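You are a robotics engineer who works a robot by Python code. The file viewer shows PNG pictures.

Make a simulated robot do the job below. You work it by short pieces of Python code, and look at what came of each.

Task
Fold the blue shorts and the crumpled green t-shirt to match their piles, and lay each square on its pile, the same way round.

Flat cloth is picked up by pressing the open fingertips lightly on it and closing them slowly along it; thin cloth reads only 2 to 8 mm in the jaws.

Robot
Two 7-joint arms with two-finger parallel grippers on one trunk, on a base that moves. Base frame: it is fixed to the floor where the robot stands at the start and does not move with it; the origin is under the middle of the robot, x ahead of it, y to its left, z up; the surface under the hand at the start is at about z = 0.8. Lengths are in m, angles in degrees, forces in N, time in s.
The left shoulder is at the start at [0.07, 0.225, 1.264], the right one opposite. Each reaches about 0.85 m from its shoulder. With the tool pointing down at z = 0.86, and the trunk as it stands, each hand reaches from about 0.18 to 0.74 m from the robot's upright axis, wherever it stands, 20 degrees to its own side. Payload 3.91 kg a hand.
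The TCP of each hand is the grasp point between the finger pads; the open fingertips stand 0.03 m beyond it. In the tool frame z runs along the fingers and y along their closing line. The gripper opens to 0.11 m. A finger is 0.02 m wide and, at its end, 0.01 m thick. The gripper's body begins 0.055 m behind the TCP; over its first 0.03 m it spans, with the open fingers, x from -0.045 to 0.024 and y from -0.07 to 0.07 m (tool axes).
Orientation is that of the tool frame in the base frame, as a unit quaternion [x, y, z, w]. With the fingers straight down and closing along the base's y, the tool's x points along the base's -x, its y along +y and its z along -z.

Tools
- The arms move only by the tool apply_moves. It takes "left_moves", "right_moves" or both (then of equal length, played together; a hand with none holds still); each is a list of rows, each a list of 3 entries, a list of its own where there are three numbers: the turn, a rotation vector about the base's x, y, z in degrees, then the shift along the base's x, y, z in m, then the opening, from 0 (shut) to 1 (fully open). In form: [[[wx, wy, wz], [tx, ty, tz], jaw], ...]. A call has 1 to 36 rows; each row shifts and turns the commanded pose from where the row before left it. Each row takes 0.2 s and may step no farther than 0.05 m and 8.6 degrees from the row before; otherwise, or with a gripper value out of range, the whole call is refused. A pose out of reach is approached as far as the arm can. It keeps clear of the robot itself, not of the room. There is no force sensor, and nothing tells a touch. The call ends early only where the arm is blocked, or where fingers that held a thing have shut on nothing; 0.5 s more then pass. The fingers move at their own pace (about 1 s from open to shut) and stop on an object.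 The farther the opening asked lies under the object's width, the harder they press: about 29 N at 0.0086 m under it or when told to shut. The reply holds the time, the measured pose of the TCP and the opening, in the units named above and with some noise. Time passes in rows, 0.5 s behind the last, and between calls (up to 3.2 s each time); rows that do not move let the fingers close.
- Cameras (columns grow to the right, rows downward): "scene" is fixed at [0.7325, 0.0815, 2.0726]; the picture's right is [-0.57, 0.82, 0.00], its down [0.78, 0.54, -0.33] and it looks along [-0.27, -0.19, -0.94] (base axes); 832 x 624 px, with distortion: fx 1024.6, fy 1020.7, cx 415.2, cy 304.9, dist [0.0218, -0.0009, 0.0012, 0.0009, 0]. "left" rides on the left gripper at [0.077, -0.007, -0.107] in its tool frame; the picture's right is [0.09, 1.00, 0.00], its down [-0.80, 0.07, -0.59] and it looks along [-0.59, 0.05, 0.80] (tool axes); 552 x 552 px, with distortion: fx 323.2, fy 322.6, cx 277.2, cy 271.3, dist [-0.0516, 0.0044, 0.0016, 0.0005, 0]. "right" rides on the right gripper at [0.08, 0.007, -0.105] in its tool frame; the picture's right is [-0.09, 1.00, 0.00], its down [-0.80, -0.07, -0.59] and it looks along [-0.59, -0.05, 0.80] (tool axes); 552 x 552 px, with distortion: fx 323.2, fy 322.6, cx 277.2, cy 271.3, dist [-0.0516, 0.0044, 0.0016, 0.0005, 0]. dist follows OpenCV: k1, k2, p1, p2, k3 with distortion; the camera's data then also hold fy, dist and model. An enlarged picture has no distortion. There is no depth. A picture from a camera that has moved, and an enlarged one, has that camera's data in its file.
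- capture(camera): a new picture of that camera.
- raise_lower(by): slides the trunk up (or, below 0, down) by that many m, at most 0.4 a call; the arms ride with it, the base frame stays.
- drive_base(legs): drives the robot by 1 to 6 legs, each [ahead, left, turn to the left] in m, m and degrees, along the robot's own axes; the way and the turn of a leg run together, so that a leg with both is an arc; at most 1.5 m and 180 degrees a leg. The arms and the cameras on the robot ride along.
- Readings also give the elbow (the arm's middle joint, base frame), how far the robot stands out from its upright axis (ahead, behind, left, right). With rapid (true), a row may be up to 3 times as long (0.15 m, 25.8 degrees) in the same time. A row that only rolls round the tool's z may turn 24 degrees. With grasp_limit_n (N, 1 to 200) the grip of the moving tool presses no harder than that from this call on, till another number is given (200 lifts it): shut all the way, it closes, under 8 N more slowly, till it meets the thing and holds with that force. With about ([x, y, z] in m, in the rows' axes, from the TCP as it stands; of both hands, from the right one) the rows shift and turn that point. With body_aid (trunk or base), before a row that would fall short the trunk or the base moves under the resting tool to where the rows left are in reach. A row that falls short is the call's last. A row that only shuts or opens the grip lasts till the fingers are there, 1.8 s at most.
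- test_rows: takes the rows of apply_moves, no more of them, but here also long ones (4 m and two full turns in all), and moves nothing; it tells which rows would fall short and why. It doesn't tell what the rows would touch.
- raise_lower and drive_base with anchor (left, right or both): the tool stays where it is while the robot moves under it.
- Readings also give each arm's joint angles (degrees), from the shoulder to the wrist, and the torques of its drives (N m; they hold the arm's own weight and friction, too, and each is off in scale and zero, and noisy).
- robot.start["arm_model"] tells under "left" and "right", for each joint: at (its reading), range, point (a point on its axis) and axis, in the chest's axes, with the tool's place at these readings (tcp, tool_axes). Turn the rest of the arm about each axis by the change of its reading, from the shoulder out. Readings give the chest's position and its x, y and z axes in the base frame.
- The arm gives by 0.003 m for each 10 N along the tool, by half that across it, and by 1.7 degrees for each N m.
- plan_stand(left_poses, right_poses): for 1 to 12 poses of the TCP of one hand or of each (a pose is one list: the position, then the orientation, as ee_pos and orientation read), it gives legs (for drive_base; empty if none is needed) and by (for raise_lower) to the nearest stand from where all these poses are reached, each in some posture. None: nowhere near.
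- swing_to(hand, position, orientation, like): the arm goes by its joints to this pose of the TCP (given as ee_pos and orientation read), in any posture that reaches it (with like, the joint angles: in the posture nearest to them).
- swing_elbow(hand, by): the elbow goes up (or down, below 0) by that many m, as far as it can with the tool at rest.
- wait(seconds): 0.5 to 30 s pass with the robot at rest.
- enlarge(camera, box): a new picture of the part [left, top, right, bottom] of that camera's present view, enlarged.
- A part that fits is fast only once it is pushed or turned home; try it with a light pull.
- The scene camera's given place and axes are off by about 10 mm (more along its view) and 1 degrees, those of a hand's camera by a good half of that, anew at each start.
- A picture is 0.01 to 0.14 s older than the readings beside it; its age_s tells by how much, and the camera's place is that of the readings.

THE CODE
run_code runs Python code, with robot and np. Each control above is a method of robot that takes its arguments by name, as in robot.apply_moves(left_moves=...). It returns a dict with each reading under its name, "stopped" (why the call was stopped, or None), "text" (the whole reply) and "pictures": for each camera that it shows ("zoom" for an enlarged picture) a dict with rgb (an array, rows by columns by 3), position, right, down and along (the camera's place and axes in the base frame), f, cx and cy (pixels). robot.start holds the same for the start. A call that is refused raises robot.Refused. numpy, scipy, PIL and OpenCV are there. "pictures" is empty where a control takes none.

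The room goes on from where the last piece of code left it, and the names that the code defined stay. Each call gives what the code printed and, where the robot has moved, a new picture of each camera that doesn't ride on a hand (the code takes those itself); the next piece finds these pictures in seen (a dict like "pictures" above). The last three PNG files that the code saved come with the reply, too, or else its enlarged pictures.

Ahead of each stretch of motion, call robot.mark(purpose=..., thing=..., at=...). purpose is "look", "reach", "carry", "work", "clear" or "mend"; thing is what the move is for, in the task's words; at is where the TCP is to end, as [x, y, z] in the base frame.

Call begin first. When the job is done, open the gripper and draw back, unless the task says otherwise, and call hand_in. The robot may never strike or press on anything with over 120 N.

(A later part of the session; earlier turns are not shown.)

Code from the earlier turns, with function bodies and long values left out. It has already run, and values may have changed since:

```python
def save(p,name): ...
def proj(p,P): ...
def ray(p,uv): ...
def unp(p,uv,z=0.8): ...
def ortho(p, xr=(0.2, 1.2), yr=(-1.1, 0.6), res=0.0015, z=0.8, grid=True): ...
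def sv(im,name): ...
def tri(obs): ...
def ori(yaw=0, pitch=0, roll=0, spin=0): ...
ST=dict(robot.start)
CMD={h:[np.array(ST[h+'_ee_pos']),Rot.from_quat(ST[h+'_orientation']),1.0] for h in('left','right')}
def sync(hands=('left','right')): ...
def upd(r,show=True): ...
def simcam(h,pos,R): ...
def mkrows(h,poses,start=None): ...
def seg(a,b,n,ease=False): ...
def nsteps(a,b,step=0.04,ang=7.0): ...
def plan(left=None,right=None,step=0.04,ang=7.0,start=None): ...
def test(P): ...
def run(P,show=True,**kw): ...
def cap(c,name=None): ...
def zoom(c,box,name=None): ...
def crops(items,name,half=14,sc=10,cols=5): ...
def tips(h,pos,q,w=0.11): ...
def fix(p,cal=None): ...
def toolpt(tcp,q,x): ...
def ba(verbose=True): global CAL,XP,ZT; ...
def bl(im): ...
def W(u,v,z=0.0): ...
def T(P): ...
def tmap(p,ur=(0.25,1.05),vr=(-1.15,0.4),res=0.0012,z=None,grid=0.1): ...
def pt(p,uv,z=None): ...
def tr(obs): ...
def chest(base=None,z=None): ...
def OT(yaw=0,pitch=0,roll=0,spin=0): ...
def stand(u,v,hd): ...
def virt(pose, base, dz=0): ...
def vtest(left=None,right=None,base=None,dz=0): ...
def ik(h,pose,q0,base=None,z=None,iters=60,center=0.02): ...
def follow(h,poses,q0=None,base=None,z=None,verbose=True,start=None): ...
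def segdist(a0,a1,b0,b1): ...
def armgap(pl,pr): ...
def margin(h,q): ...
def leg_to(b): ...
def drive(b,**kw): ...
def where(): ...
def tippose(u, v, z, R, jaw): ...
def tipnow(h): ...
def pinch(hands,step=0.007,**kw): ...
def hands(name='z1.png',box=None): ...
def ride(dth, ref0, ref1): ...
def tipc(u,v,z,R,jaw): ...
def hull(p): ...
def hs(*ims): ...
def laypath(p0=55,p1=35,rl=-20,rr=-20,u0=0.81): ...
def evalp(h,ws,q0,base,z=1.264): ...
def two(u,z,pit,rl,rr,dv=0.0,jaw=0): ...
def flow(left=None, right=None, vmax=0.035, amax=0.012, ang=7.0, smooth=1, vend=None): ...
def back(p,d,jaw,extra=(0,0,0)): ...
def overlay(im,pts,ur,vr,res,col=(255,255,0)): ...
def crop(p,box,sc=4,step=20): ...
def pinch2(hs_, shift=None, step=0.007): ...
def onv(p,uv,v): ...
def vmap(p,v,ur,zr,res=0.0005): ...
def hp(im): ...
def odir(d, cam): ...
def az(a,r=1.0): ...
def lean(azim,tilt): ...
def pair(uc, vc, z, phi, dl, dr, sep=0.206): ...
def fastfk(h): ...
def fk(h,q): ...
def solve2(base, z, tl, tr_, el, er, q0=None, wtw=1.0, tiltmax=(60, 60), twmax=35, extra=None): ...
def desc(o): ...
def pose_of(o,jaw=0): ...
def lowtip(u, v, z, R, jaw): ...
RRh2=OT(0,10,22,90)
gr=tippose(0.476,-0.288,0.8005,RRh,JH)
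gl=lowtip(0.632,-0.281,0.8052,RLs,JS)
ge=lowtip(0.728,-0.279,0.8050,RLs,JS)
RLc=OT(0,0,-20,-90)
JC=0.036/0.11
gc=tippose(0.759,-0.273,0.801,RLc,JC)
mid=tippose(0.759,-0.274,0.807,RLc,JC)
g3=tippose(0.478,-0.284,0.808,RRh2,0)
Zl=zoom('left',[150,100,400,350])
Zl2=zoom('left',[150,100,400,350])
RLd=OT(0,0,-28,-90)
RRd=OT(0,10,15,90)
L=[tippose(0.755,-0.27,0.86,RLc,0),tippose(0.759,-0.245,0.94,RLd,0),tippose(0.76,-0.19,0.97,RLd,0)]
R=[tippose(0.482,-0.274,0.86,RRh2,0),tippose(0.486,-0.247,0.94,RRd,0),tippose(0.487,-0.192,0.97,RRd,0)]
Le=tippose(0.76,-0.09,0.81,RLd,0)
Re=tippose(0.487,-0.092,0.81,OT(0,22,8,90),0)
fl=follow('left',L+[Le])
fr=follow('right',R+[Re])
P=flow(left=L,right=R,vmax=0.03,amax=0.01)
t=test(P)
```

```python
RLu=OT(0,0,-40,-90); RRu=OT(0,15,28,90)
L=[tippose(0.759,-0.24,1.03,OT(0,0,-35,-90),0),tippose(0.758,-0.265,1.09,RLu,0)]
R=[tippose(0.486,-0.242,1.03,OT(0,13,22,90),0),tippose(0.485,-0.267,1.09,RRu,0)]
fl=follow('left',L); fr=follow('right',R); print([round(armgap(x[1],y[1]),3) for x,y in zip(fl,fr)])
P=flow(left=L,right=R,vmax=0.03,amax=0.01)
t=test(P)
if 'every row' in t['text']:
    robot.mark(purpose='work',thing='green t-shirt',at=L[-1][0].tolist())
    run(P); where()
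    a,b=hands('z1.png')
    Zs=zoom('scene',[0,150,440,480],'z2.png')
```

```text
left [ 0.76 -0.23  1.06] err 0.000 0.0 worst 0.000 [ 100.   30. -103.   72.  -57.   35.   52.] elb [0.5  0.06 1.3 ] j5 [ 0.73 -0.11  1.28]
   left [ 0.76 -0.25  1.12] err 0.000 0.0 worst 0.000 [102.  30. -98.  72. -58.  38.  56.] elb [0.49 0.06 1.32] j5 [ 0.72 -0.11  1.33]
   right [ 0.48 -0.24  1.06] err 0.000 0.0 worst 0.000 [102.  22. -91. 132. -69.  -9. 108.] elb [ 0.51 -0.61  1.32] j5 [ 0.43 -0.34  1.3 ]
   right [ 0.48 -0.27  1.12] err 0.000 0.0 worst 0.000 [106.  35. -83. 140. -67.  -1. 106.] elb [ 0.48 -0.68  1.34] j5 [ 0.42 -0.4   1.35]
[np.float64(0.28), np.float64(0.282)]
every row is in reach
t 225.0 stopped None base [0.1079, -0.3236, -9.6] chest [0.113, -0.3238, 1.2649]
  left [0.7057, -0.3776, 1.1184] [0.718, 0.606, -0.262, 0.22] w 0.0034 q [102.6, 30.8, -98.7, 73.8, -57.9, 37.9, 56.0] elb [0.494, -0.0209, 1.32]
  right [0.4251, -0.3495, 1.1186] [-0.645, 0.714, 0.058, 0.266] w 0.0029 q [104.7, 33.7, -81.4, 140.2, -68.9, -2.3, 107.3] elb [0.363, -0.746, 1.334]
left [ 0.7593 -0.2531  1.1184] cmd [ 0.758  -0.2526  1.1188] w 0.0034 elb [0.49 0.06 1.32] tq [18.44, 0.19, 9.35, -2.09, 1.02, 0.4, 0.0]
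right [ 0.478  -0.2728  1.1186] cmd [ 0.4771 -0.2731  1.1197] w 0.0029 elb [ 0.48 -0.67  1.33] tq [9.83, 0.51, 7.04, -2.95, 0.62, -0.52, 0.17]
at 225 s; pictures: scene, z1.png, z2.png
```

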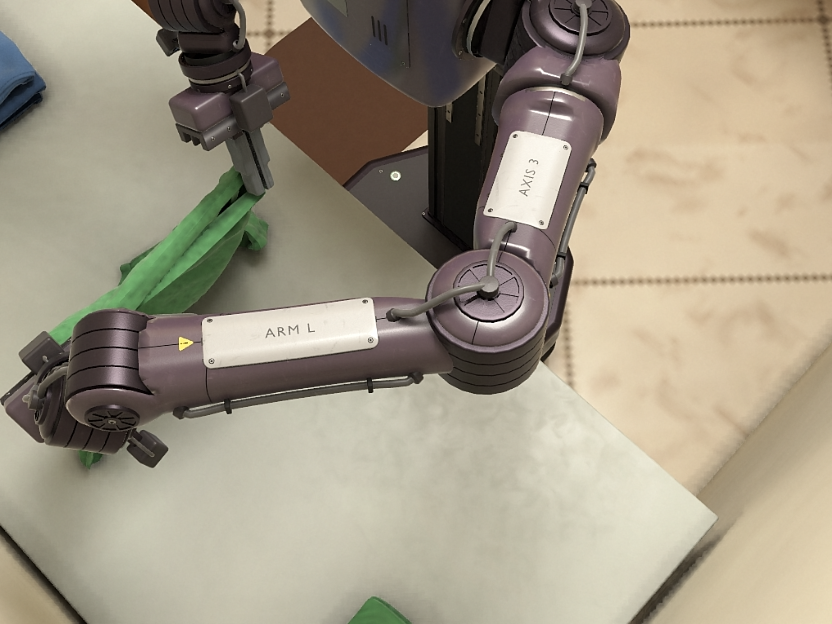

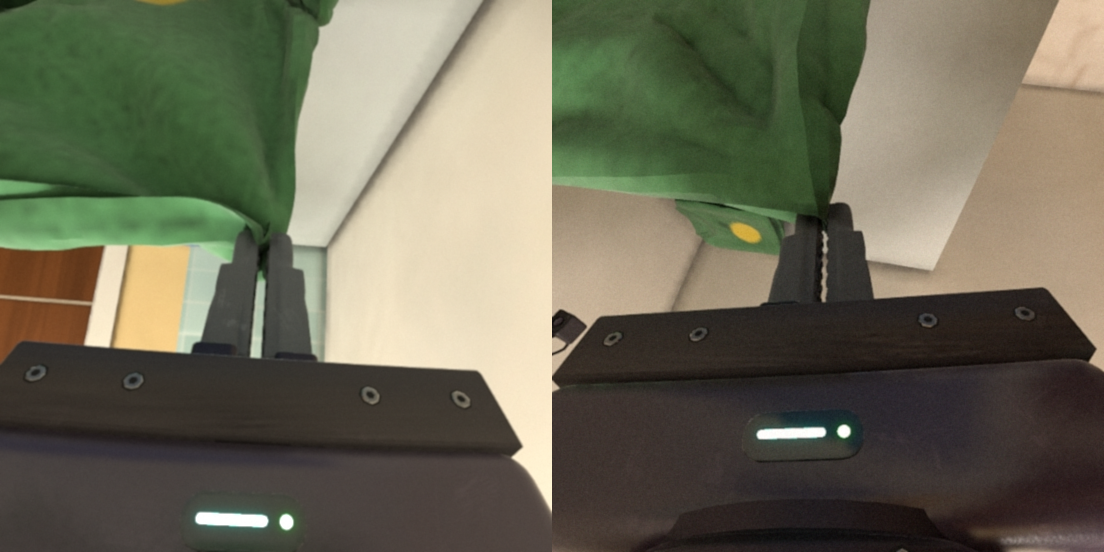

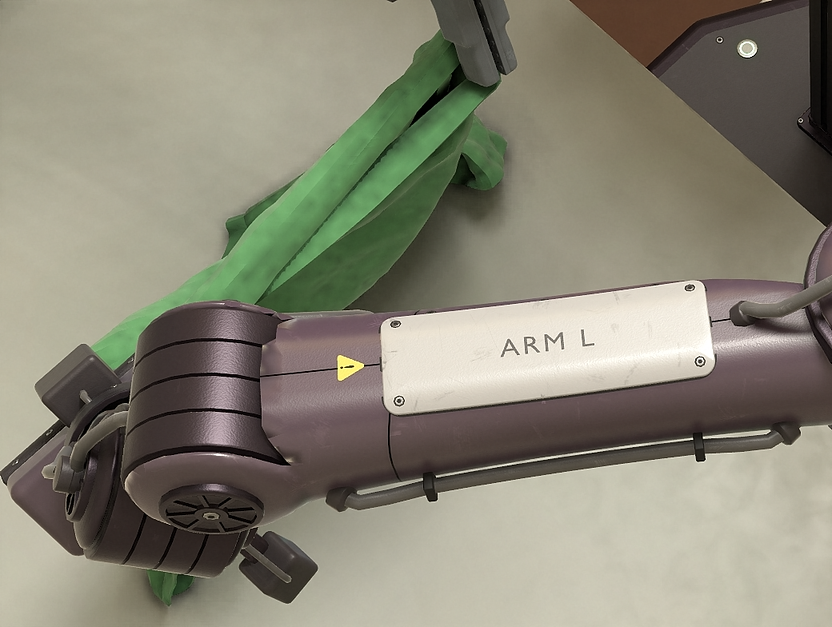

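```python
print(pt(Zs,[(226,221),(503,150),(490,188),(168,603)],0.805))
ve=-0.045
def lay(uL,uR):
    L=[tippose(uL,-0.20,1.05,OT(0,0,-36,-90),0),tippose(uL,-0.12,0.96,OT(0,0,-32,-90),0),tippose(uL,-0.07,0.87,OT(0,0,-30,-90),0),tippose(uL,ve,0.811,OT(0,0,-30,-90),0)]
    R=[tippose(uR,-0.202,1.05,OT(0,18,24,90),0),tippose(uR,-0.122,0.96,OT(0,20,20,90),0),tippose(uR,-0.072,0.87,OT(0,24,16,90),0),tippose(uR,ve-0.002,0.811,OT(0,26,14,90),0)]
    return L,R
L,R=lay(0.758,0.485)
fl=follow('left',L); fr=follow('right',R); print([round(armgap(x[1],y[1]),3) for x,y in zip(fl,fr)])
P=flow(left=L,right=R,vmax=0.035,amax=0.01); t=test(P)
```

```text
[[ 0.6284 -0.4503  0.805 ]
 [ 0.4536 -0.3476  0.805 ]
 [ 0.4805 -0.3326  0.805 ]
 [ 0.8338 -0.2685  0.805 ]]
   left [ 0.76 -0.19  1.08] err 0.000 0.0 worst 0.000 [ 102.   35. -104.   73.  -59.   38.   49.] elb [0.48 0.08 1.31] j5 [ 0.72 -0.07  1.3 ]
   left [ 0.76 -0.11  0.99] err 0.000 0.0 worst 0.000 [  97.   39. -111.   69.  -56.   37.   39.] elb [0.47 0.1  1.28] j5 [ 0.73 -0.01  1.22]
   left [ 0.76 -0.06  0.9 ] err 0.000 0.0 worst 0.000 [  88.   37. -116.   59.  -50.   39.   31.] elb [0.48 0.1  1.25] j5 [0.73 0.03 1.14]
   left [ 0.76 -0.04  0.84] err 0.000 0.0 worst 0.000 [  80.   33. -118.   48.  -46.   43.   27.] elb [0.49 0.08 1.21] j5 [0.74 0.05 1.08]
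   right [ 0.48 -0.21  1.08] err 0.000 0.0 worst 0.000 [105.  14. -90. 129. -70. -13. 113.] elb [ 0.52 -0.57  1.34] j5 [ 0.41 -0.31  1.32]
   right [ 0.47 -0.12  0.99] err 0.000 0.0 worst 0.000 [  98.   -9. -102.  110.  -65.  -23.  113.] elb [ 0.52 -0.46  1.3 ] j5 [ 0.42 -0.2   1.23]
   right [ 0.47 -0.07  0.9 ] err 0.000 0.0 worst 0.000 [  79.  -21. -107.   88.  -67.  -37.  102.] elb [ 0.5  -0.4   1.21] j5 [ 0.41 -0.13  1.14]
   right [ 0.47 -0.05  0.84] err 0.000 0.0 worst 0.000 [  57.  -21. -101.   73.  -61.  -55.   77.] elb [ 0.46 -0.4   1.11] j5 [ 0.43 -0.11  1.07]
[np.float64(0.28), np.float64(0.217), np.float64(0.193), np.float64(0.218)]
right hand would fall short: row 10, 12, 13, 14 (row 10: the arm would meet the robot's body; short by 0.007 m and 0.0 degrees; no clear posture reaches the last pose from here; it does with the base 0.071 m ahead and 0.071 to the left; it does with the tool turned by [10.0, 9.0, 7.0] degrees about the base axes; with body_aid the robot looks for a place from which the rows are in reach)
at 225 s; pictures: scene
```

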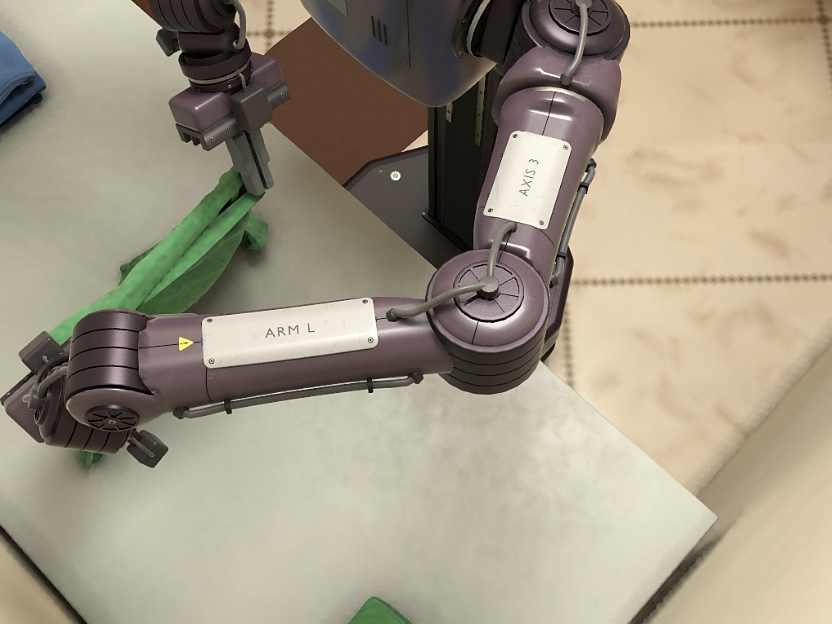

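```python
ve=-0.028
def lay(uL,uR):
    L=[tippose(uL,-0.19,1.05,OT(0,0,-34,-90),0),tippose(uL,-0.11,0.96,OT(0,0,-26,-90),0),tippose(uL,-0.055,0.87,OT(0,0,-17,-90),0),tippose(uL,ve,0.811,OT(0,0,-12,-90),0)]
    R=[tippose(uR,-0.192,1.05,OT(0,14,28,90),0),tippose(uR,-0.112,0.96,OT(0,13,30,90),0),tippose(uR,-0.057,0.87,OT(0,12,33,90),0),tippose(uR,ve-0.008,0.811,OT(0,12,35,90),0)]
    return L,R
L,R=lay(0.758,0.485)
fl=follow('left',L); fr=follow('right',R); print([round(armgap(x[1],y[1]),3) for x,y in zip(fl,fr)])
h=hull(L[-1]); print(h[h[:,1]>0.05].round(3)); print(hull(R[-1]).min(0))
P=flow(left=L,right=R,vmax=0.035,amax=0.01); t=test(P)
if 'every row' in t['text']:
    robot.mark(purpose='work',thing='green t-shirt',at=L[-1][0].tolist())
    run(P); where()
    a,b=hands('z1.png')
    sc=cap('scene'); sv(tmap(sc,(0.33,0.97),(-0.60,0.15),0.001,grid=0.1),'z2.png')
```

```text
left [ 0.76 -0.18  1.08] err 0.000 0.0 worst 0.000 [ 103.   35. -105.   73.  -61.   38.   48.] elb [0.48 0.08 1.32] j5 [ 0.72 -0.07  1.3 ]
   left [ 0.76 -0.1   0.99] err 0.000 0.0 worst 0.000 [  99.   37. -114.   69.  -59.   34.   39.] elb [0.48 0.09 1.3 ] j5 [ 0.73 -0.02  1.23]
   left [ 0.76 -0.05  0.9 ] err 0.000 0.0 worst 0.000 [  92.   33. -119.   61.  -56.   29.   34.] elb [0.49 0.08 1.26] j5 [ 0.74 -0.01  1.15]
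   left [ 0.76 -0.03  0.84] err 0.000 0.0 worst 0.000 [  86.   30. -122.   53.  -53.   27.   32.] elb [0.5  0.06 1.23] j5 [ 0.74 -0.01  1.1 ]
   right [ 0.48 -0.2   1.08] err 0.000 0.0 worst 0.000 [101.  17. -89. 128. -65. -12. 108.] elb [ 0.52 -0.59  1.32] j5 [ 0.43 -0.32  1.31]
   right [ 0.48 -0.12  0.99] err 0.000 0.0 worst 0.000 [  91.    3. -100.  112.  -54.  -23.  100.] elb [ 0.53 -0.52  1.26] j5 [ 0.46 -0.24  1.22]
   right [ 0.48 -0.07  0.9 ] err 0.000 0.0 worst 0.000 [  79.   -5. -109.   96.  -39.  -27.   86.] elb [ 0.52 -0.47  1.2 ] j5 [ 0.47 -0.21  1.12]
   right [ 0.48 -0.05  0.84] err 0.000 0.0 worst 0.000 [  72.   -9. -115.   86.  -28.  -27.   77.] elb [ 0.51 -0.46  1.16] j5 [ 0.47 -0.2   1.05]
[np.float64(0.281), np.float64(0.266), np.float64(0.279), np.float64(0.28)]
[[0.73  0.057 0.956]
 [0.786 0.057 0.956]
 [0.73  0.088 0.909]
 [0.73  0.096 0.948]
 [0.786 0.088 0.909]
 [0.786 0.096 0.948]]
[ 0.38335077 -0.20395337  0.84915172]
every row is in reach
t 229.3 stopped None base [0.1079, -0.3236, -9.6] chest [0.1135, -0.3219, 1.265]
  left [0.7431, -0.1583, 0.8418] [0.761, 0.641, -0.081, 0.068] w 0.0034 q [86.7, 30.3, -123.3, 55.4, -51.6, 26.7, 32.8] elb [0.498, -0.021, 1.239]
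  right [0.4648, -0.1258, 0.8397] [-0.636, 0.705, 0.116, 0.291] w 0.0029 q [73.1, -9.9, -116.7, 86.5, -27.8, -26.5, 79.6] elb [0.425, -0.534, 1.172]
left [ 0.7592 -0.0307  0.8418] cmd [ 0.758  -0.0306  0.8422] w 0.0034 elb [0.49 0.06 1.24] tq [18.91, 0.72, 5.88, -2.96, 0.28, 0.23, 0.02]
right [ 0.4794 -0.0456  0.8397] cmd [ 0.4788 -0.0458  0.8401] w 0.0029 elb [ 0.51 -0.45  1.17] tq [11.71, -2.41, 9.0, 2.18, 0.96, -0.13, 0.05]
at 229 s; pictures: scene, z1.png, z2.png
```

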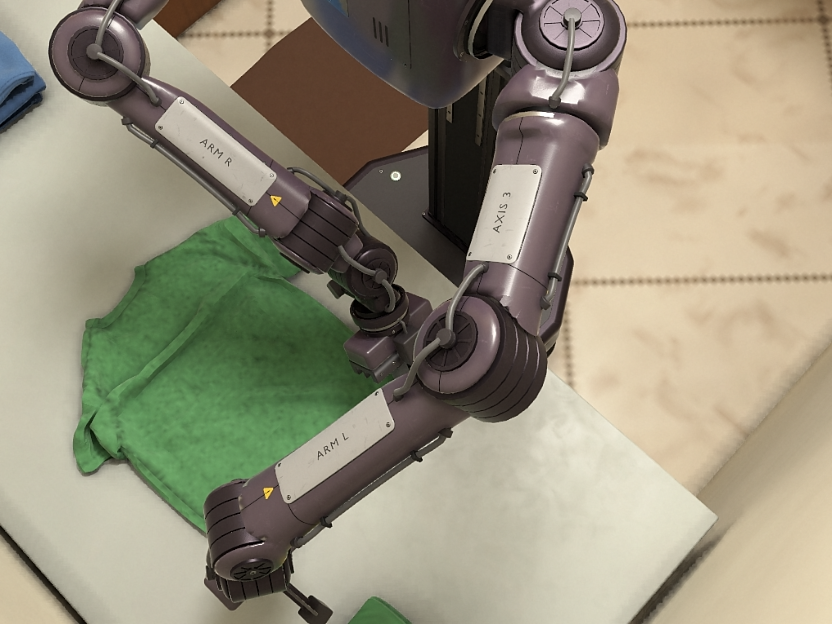

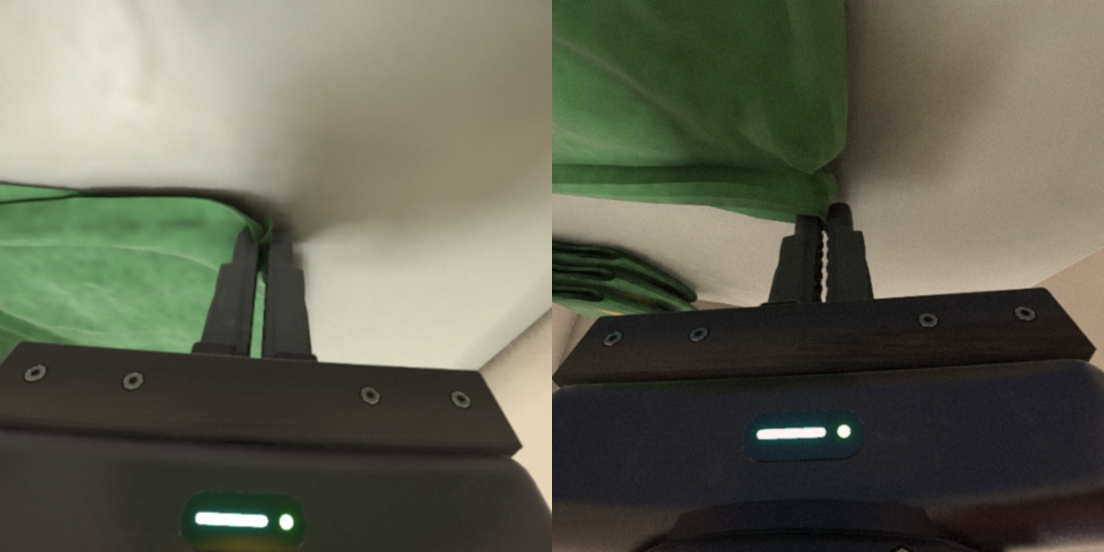

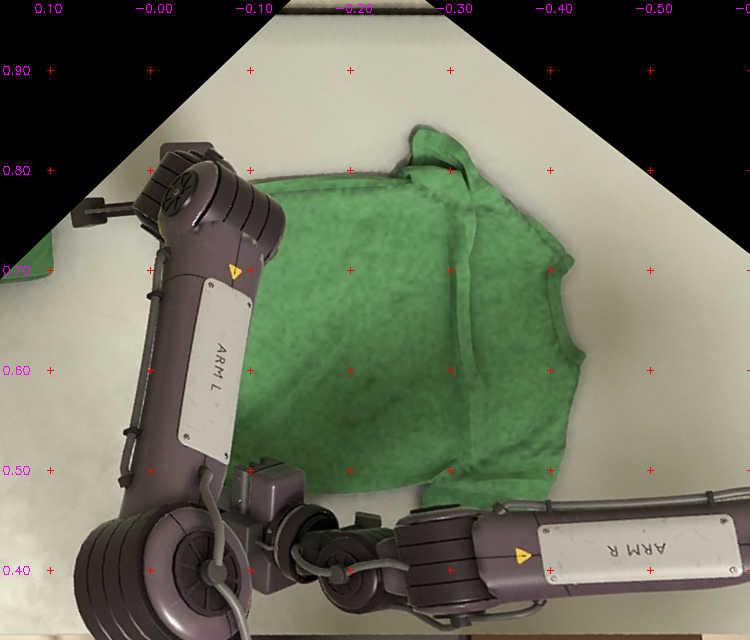

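```python
Z1=zoom('scene',[40,375,180,480],'z1.png')
Z2=zoom('scene',[40,200,400,490],'z2.png')
Z3=zoom('scene',[40,300,240,490])
sv(tmap(Z3,(0.66,0.88),(-0.46,-0.18),0.0004,z=0.808,grid=0.02),'z3.png')
```

```text
at 229 s; pictures: z1.png, z2.png, z3.png
```

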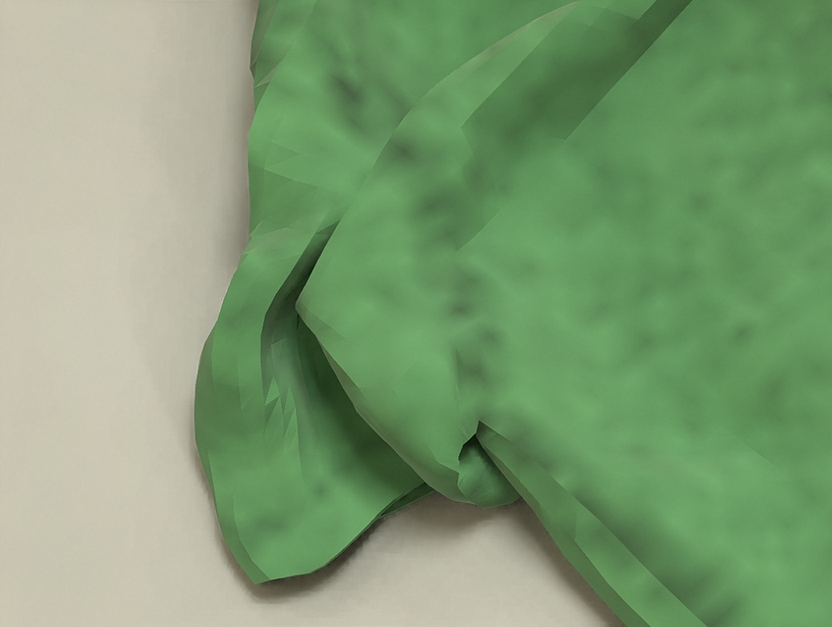

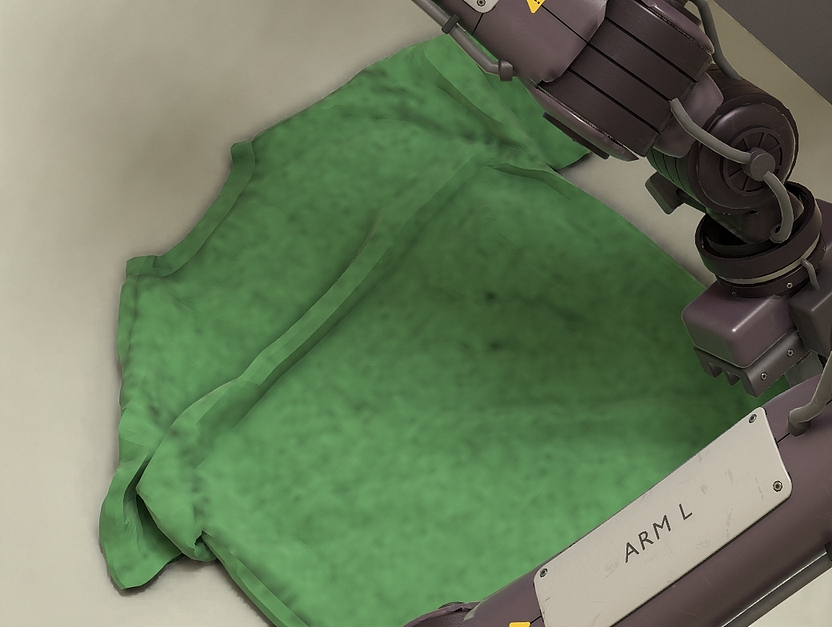

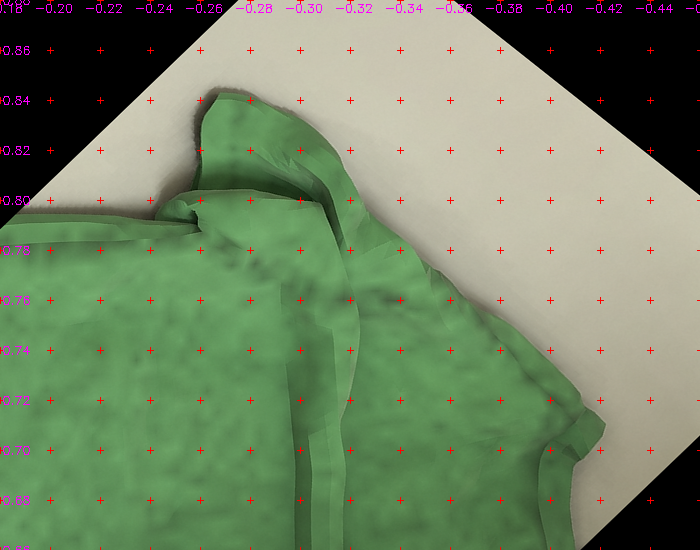

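```python
RLq=OT(0,0,-12,-90); RRq=OT(0,12,33,90)
L=[tippose(0.766,-0.020,0.822,RLq,0),tippose(0.773,-0.014,0.811,RLq,0)]
R=[tippose(0.493,-0.032,0.822,RRq,0),tippose(0.500,-0.029,0.808,RRq,0)]
P=flow(left=L,right=R,vmax=0.012,amax=0.01)
RRc=OT(-25,0,30,90); JR=0.031/0.11
r0=R[-1]
R2=[back(r0,0.035,0.2,(0,0,0.02)),tippose(0.55,-0.13,0.90,OT(-5,10,30,90),JR),tippose(0.72,-0.26,0.91,OT(-18,6,30,90),JR),tippose(0.828,-0.288,0.862,RRc,JR)]
gr=tippose(0.834,-0.283,0.801,RRc,JR)
fr=follow('right',R+R2+[gr]); fl=follow('left',[L[-1]]); print([round(armgap(fl[0][1],y[1]),3) for y in fr])
print(vtest(right=R+R2+[gr]))
```

```text
right [ 0.49 -0.04  0.85] err 0.000 0.0 worst 0.000 [  74.  -10. -114.   85.  -32.  -25.   81.] elb [ 0.51 -0.45  1.18] j5 [ 0.47 -0.19  1.07]
   right [ 0.49 -0.04  0.84] err 0.000 0.0 worst 0.000 [  72.  -11. -115.   82.  -31.  -24.   78.] elb [ 0.51 -0.44  1.17] j5 [ 0.48 -0.18  1.05]
   right [ 0.49 -0.06  0.89] err 0.000 0.0 worst 0.000 [  77.   -6. -109.   92.  -37.  -27.   83.] elb [ 0.52 -0.47  1.19] j5 [ 0.48 -0.2   1.1 ]
   right [ 0.54 -0.14  0.93] err 0.000 0.0 worst 0.000 [  83.    9. -104.  102.  -46.  -22.   87.] elb [ 0.53 -0.54  1.22] j5 [ 0.52 -0.27  1.16]
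   right [ 0.71 -0.27  0.94] err 0.000 0.0 worst 0.000 [  85.   24. -102.   87.  -45.   -3.   77.] elb [ 0.51 -0.62  1.24] j5 [ 0.65 -0.39  1.17]
   right [ 0.82 -0.29  0.89] err 0.000 0.0 worst 0.000 [  80.    9. -104.   46.  -44.   16.   68.] elb [ 0.53 -0.55  1.21] j5 [ 0.75 -0.4   1.12]
   right [ 0.83 -0.29  0.83] err 0.000 0.0 worst 0.000 [  73.   -1. -108.   27.  -39.   23.   64.] elb [ 0.52 -0.5   1.17] j5 [ 0.76 -0.39  1.06]
   left [ 0.77 -0.02  0.84] err 0.000 0.0 worst 0.000 [  85.   26. -125.   46.  -52.   32.   30.] elb [0.5  0.05 1.23] j5 [0.75 0.   1.1 ]
[np.float64(0.269), np.float64(0.277), np.float64(0.259), np.float64(0.266), np.float64(0.271), np.float64(0.287), np.float64(0.279)]
every row is in reach
at 229 s; pictures: scene
```

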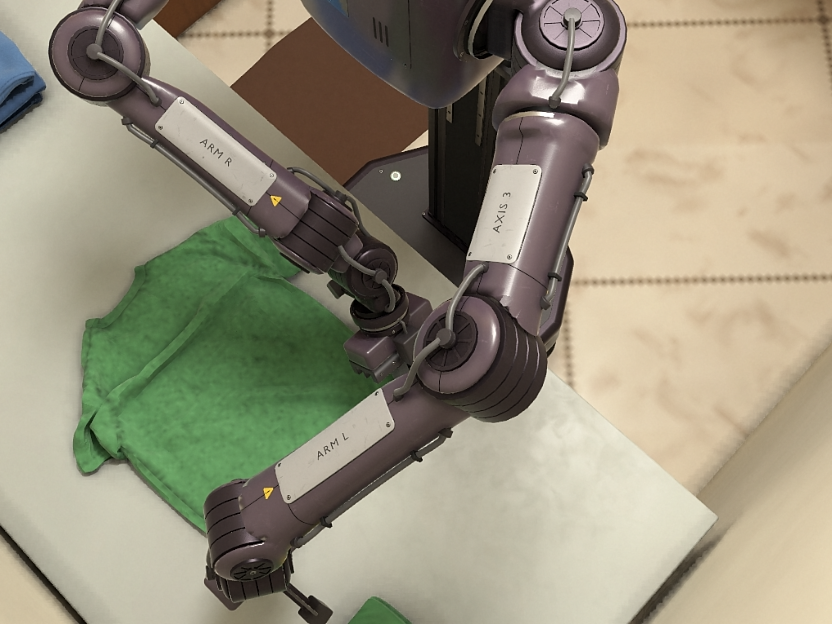

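```python
RRc=OT(-30,0,33,90)
R2[-1]=tippose(0.828,-0.283,0.862,RRc,JR)
robot.mark(purpose='work',thing='green t-shirt',at=L[-1][0].tolist())
run(P,show=False)
sc=cap('scene'); m1=tmap(sc,(0.33,0.97),(-0.60,0.15),0.001,grid=0.1)
robot.mark(purpose='reach',thing='green t-shirt',at=R2[-1][0].tolist())
r0=tuple(CMD['right'])
P2=flow(right=R2,vmax=0.045,amax=0.015); P2['right']=[(r0[0],r0[1],0.2)]+[(p[0],p[1],max(p[2],0.2)) for p in P2['right']]
run(P2); where()
a,b=hands('z1.png')
sc=cap('scene'); sv(tmap(sc,(0.33,0.97),(-0.60,0.15),0.001,grid=0.1),'z2.png')
Zr=zoom('right',[150,20,420,290])
sv(hs(Zr['rgb'],tmap(b,(0.72,0.90),(-0.38,-0.18),0.0004,z=0.806,grid=0.02)),'z3.png')
```

```text
t 235.3 stopped None base [0.1079, -0.3236, -9.6] chest [0.1145, -0.3233, 1.2661]
  left [0.7607, -0.1474, 0.8419] [0.761, 0.641, -0.081, 0.068] w 0.0034 q [85.6, 27.4, -125.0, 47.8, -51.6, 31.1, 30.0] elb [0.502, -0.035, 1.234]
  right [0.7628, -0.4249, 0.8921] [-0.408, 0.868, 0.121, 0.256] w 0.031 q [81.0, 13.1, -106.2, 54.6, -37.7, 11.4, 77.8] elb [0.42, -0.653, 1.214]
left [ 0.7747 -0.017   0.8419] cmd [ 0.773  -0.0166  0.8422] w 0.0034 elb [0.5  0.05 1.23] tq [19.05, 0.48, 5.31, -2.87, 0.25, 0.18, -0.02]
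right [ 0.8235 -0.2901  0.8921] cmd [ 0.8236 -0.2906  0.8921] w 0.031 elb [ 0.52 -0.57  1.21] tq [19.0, 0.3, 7.77, -0.8, 0.98, -0.1, 0.13]
at 235 s; pictures: scene, z1.png, z2.png, z3.png
```

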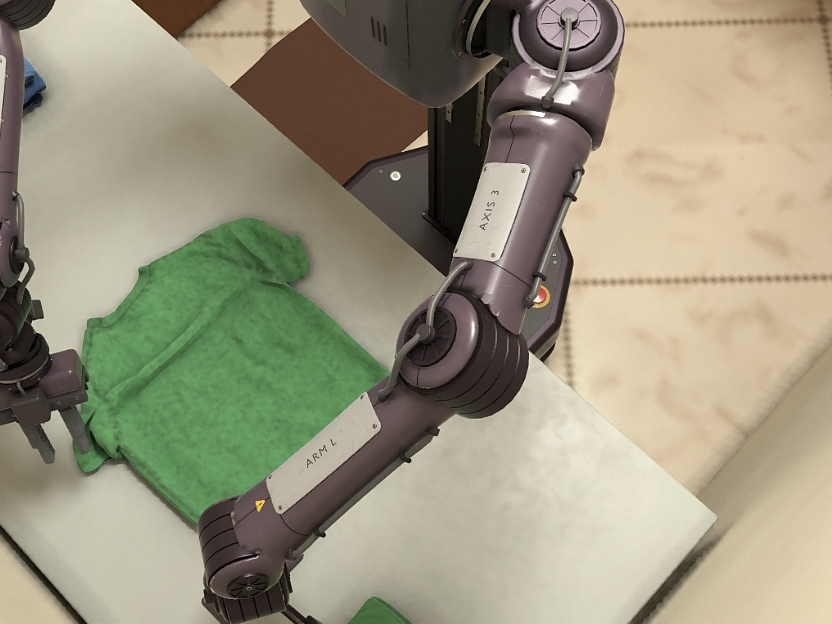

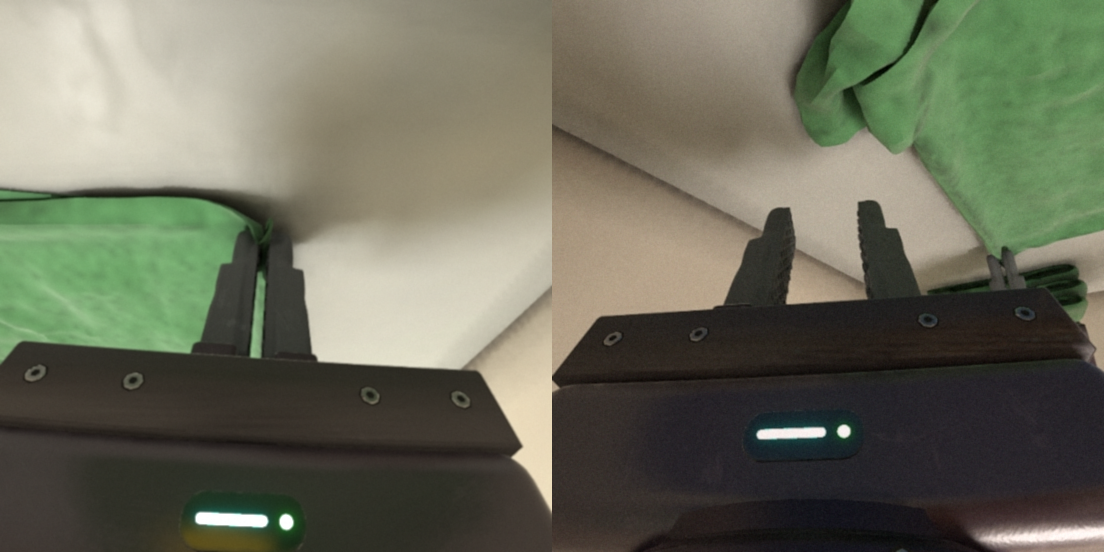

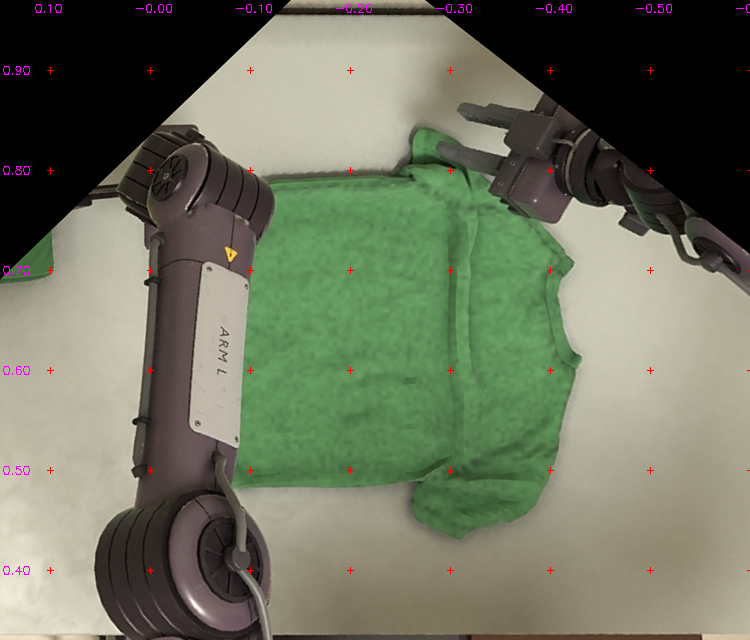

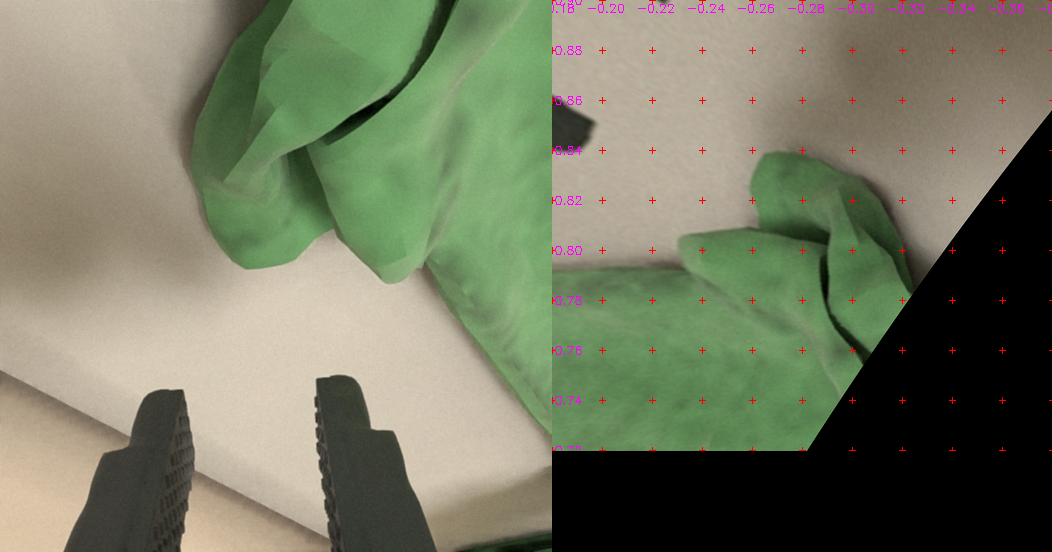

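```python
gr=tippose(0.8315,-0.281,0.801,RRc,JR)
P=flow(right=[(gr[0]+W(0.002,0,0.02),gr[1],gr[2]),gr],vmax=0.025,amax=0.012,vend=0.007)
robot.mark(purpose='reach',thing='green t-shirt',at=gr[0].tolist())
run(P); print(tipnow('right'))
Zr=zoom('right',[150,80,400,330])
robot.mark(purpose='work',thing='green t-shirt',at=gr[0].tolist())
pinch2(['right']); where()
Zr2=zoom('right',[150,80,400,330]); sv(hs(Zr['rgb'],Zr2['rgb']),'z1.png')
```

```text
t 236.7 stopped None base [0.1079, -0.3236, -9.6] chest [0.1139, -0.3231, 1.2662]
  left [0.7605, -0.1472, 0.8423] [0.761, 0.641, -0.081, 0.068] w 0.0034 q [85.6, 27.4, -125.0, 47.8, -51.6, 31.2, 30.0] elb [0.502, -0.035, 1.234]
  right [0.7675, -0.4233, 0.8326] [-0.408, 0.868, 0.122, 0.257] w 0.031 q [73.9, 6.7, -107.9, 41.5, -33.2, 14.6, 73.5] elb [0.42, -0.619, 1.177]
[ 0.8322 -0.2801  0.8025]
left [ 0.7743 -0.0168  0.8421] cmd [ 0.773  -0.0166  0.8422] w 0.0034 elb [0.5  0.05 1.23] tq [19.34, 0.13, 5.09, -3.31, 0.21, 0.19, 0.01]
right [ 0.8275 -0.2872  0.8326] cmd [ 0.8271 -0.2886  0.8311] w 0.0038 elb [ 0.52 -0.54  1.18] tq [17.01, 0.11, 4.41, -0.93, 0.38, -0.34, 0.08]
at 243 s; pictures: scene, z1.png
```

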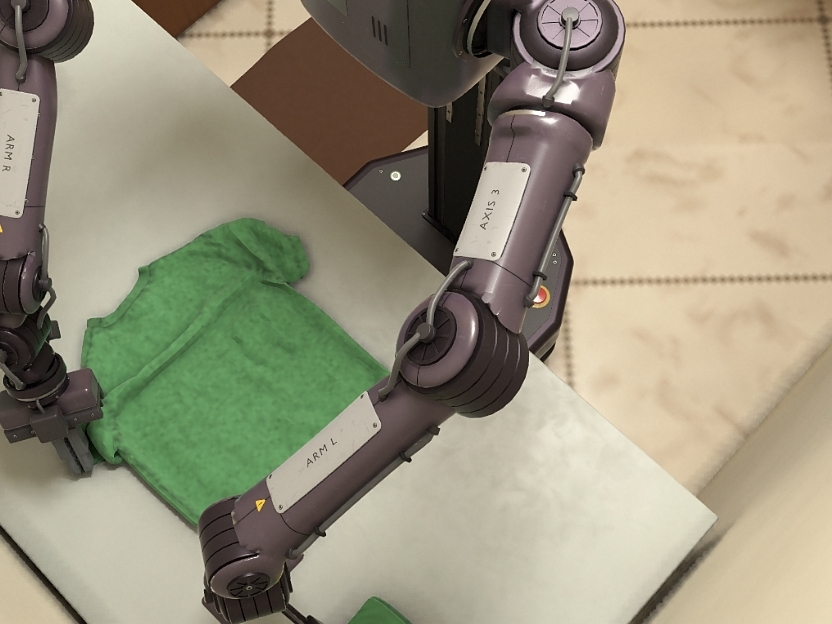

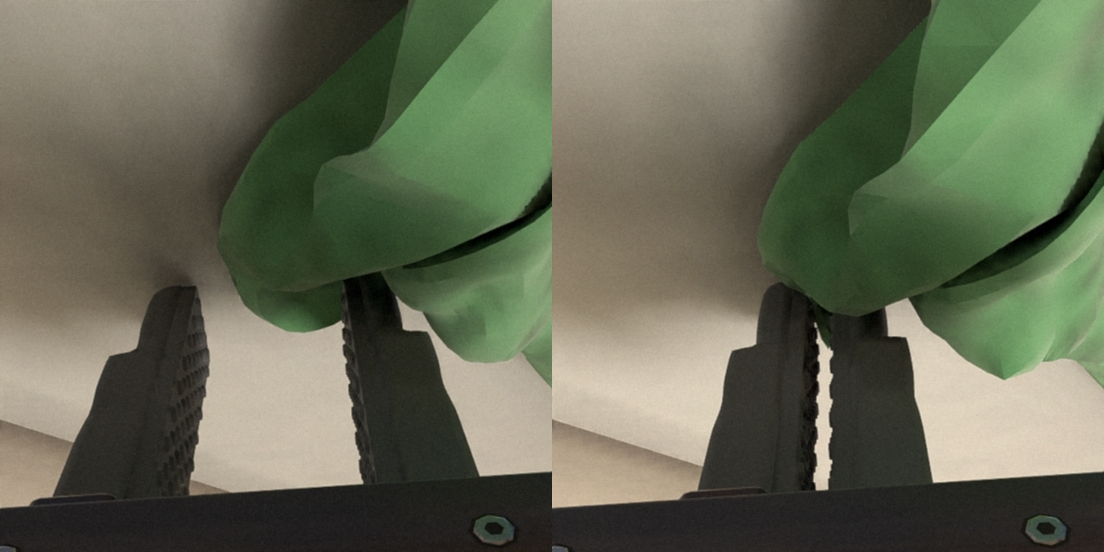

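```python
Ra=OT(-30,8,30,90); Rb=OT(-30,18,28,90)
R=[tippose(0.842,-0.295,0.828,Ra,0),tippose(0.866,-0.345,0.838,Rb,0)]
follow('right',R); print(hull(R[-1]).max(0))
P=flow(right=R,vmax=0.02,amax=0.01); t=test(P)
if 'every row' in t['text']:
    robot.mark(purpose='work',thing='green t-shirt',at=R[-1][0].tolist())
    run(P); where()
    a,b=hands('z1.png')
    sc=cap('scene'); sv(tmap(sc,(0.33,0.97),(-0.60,0.15),0.001,grid=0.1),'z2.png')
```

```text
right [ 0.83 -0.3   0.86] err 0.000 0.0 worst 0.000 [  78.    9. -109.   48.  -35.    6.   73.] elb [ 0.52 -0.55  1.2 ] j5 [ 0.74 -0.39  1.09]
   right [ 0.85 -0.35  0.87] err 0.000 0.0 worst 0.000 [  80.   14. -111.   54.  -33.   -3.   70.] elb [ 0.52 -0.57  1.21] j5 [ 0.73 -0.42  1.09]
[ 0.90067254 -0.2894675   1.01416676]
every row is in reach
t 244.3 stopped None base [0.1079, -0.3236, -9.6] chest [0.1144, -0.3235, 1.2653]
  left [0.7607, -0.1479, 0.8421] [0.761, 0.641, -0.081, 0.068] w 0.0034 q [85.7, 27.5, -124.9, 48.0, -51.7, 31.1, 30.0] elb [0.502, -0.035, 1.234]
  right [0.7835, -0.4843, 0.8669] [-0.441, 0.851, -0.037, 0.282] w 0.0036 q [81.8, 14.4, -113.8, 56.9, -31.9, -3.2, 72.6] elb [0.417, -0.66, 1.215]
left [ 0.7747 -0.0175  0.8421] cmd [ 0.773  -0.0166  0.8422] w 0.0034 elb [0.5  0.05 1.23] tq [18.93, 1.51, 4.62, -3.48, 0.11, 0.05, -0.05]
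right [ 0.854  -0.3452  0.8669] cmd [ 0.8547 -0.3456  0.8672] w 0.0036 elb [ 0.52 -0.58  1.22] tq [19.52, 0.92, 6.89, -1.85, 0.9, -0.57, 0.14]
at 245 s; pictures: scene, z1.png, z2.png
```

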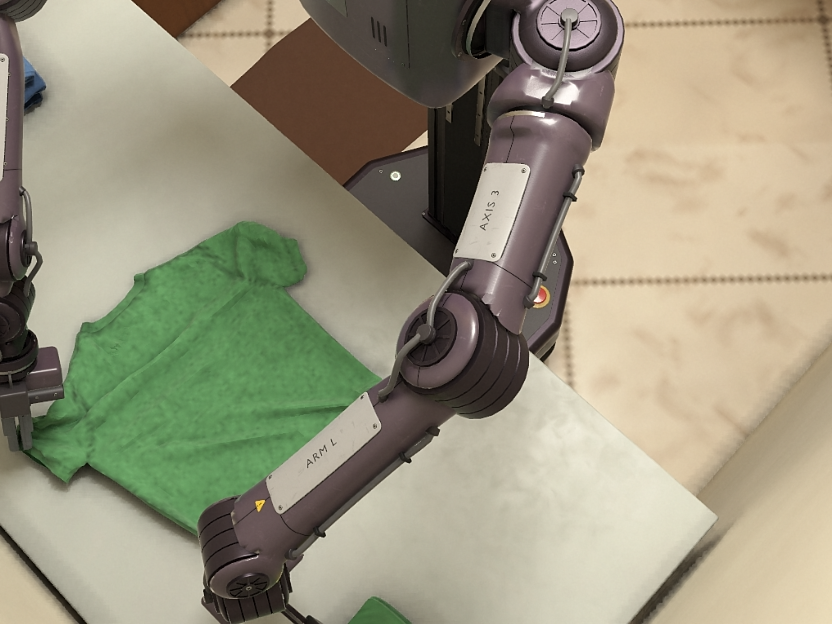

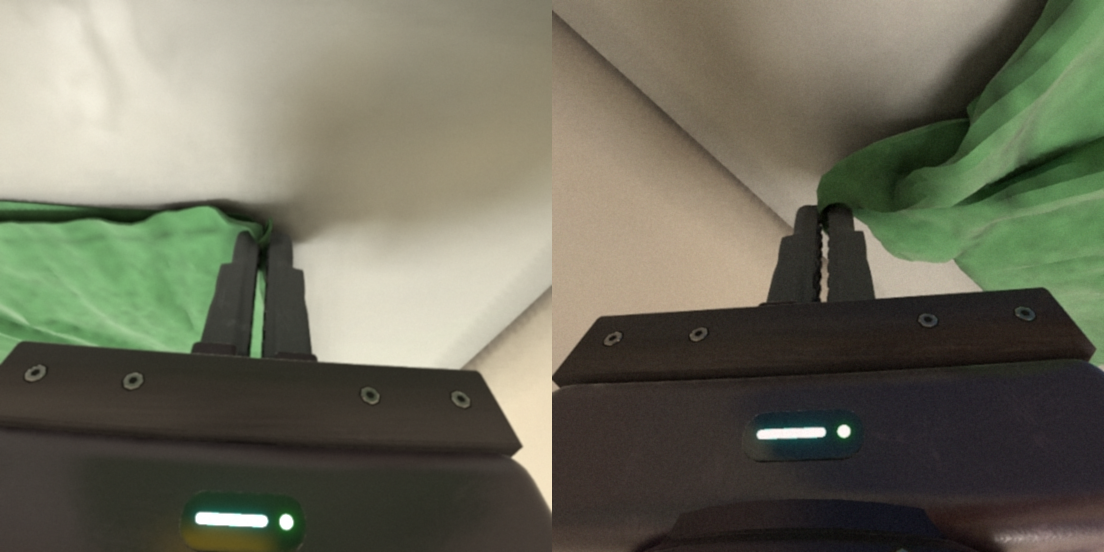

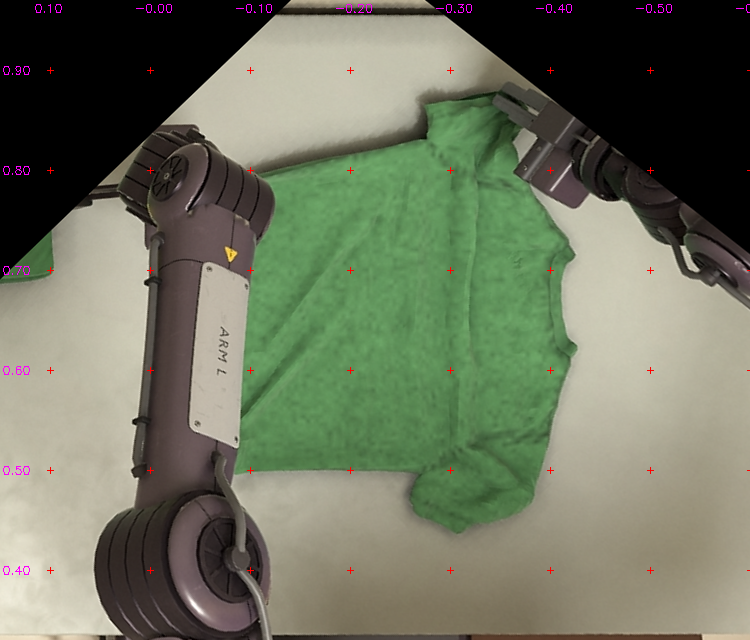

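```python
Z1=zoom('scene',[0,360,170,490],'z1.png')
Z2=zoom('scene',[0,200,400,500])
sv(tmap(Z2,(0.42,0.90),(-0.46,-0.02),0.0006,z=0.806,grid=0.02*2),'z2.png')
Zr=zoom('right',[250,20,552,320],'z3.png')
```

```text
at 245 s; pictures: z1.png, z2.png, z3.png
```

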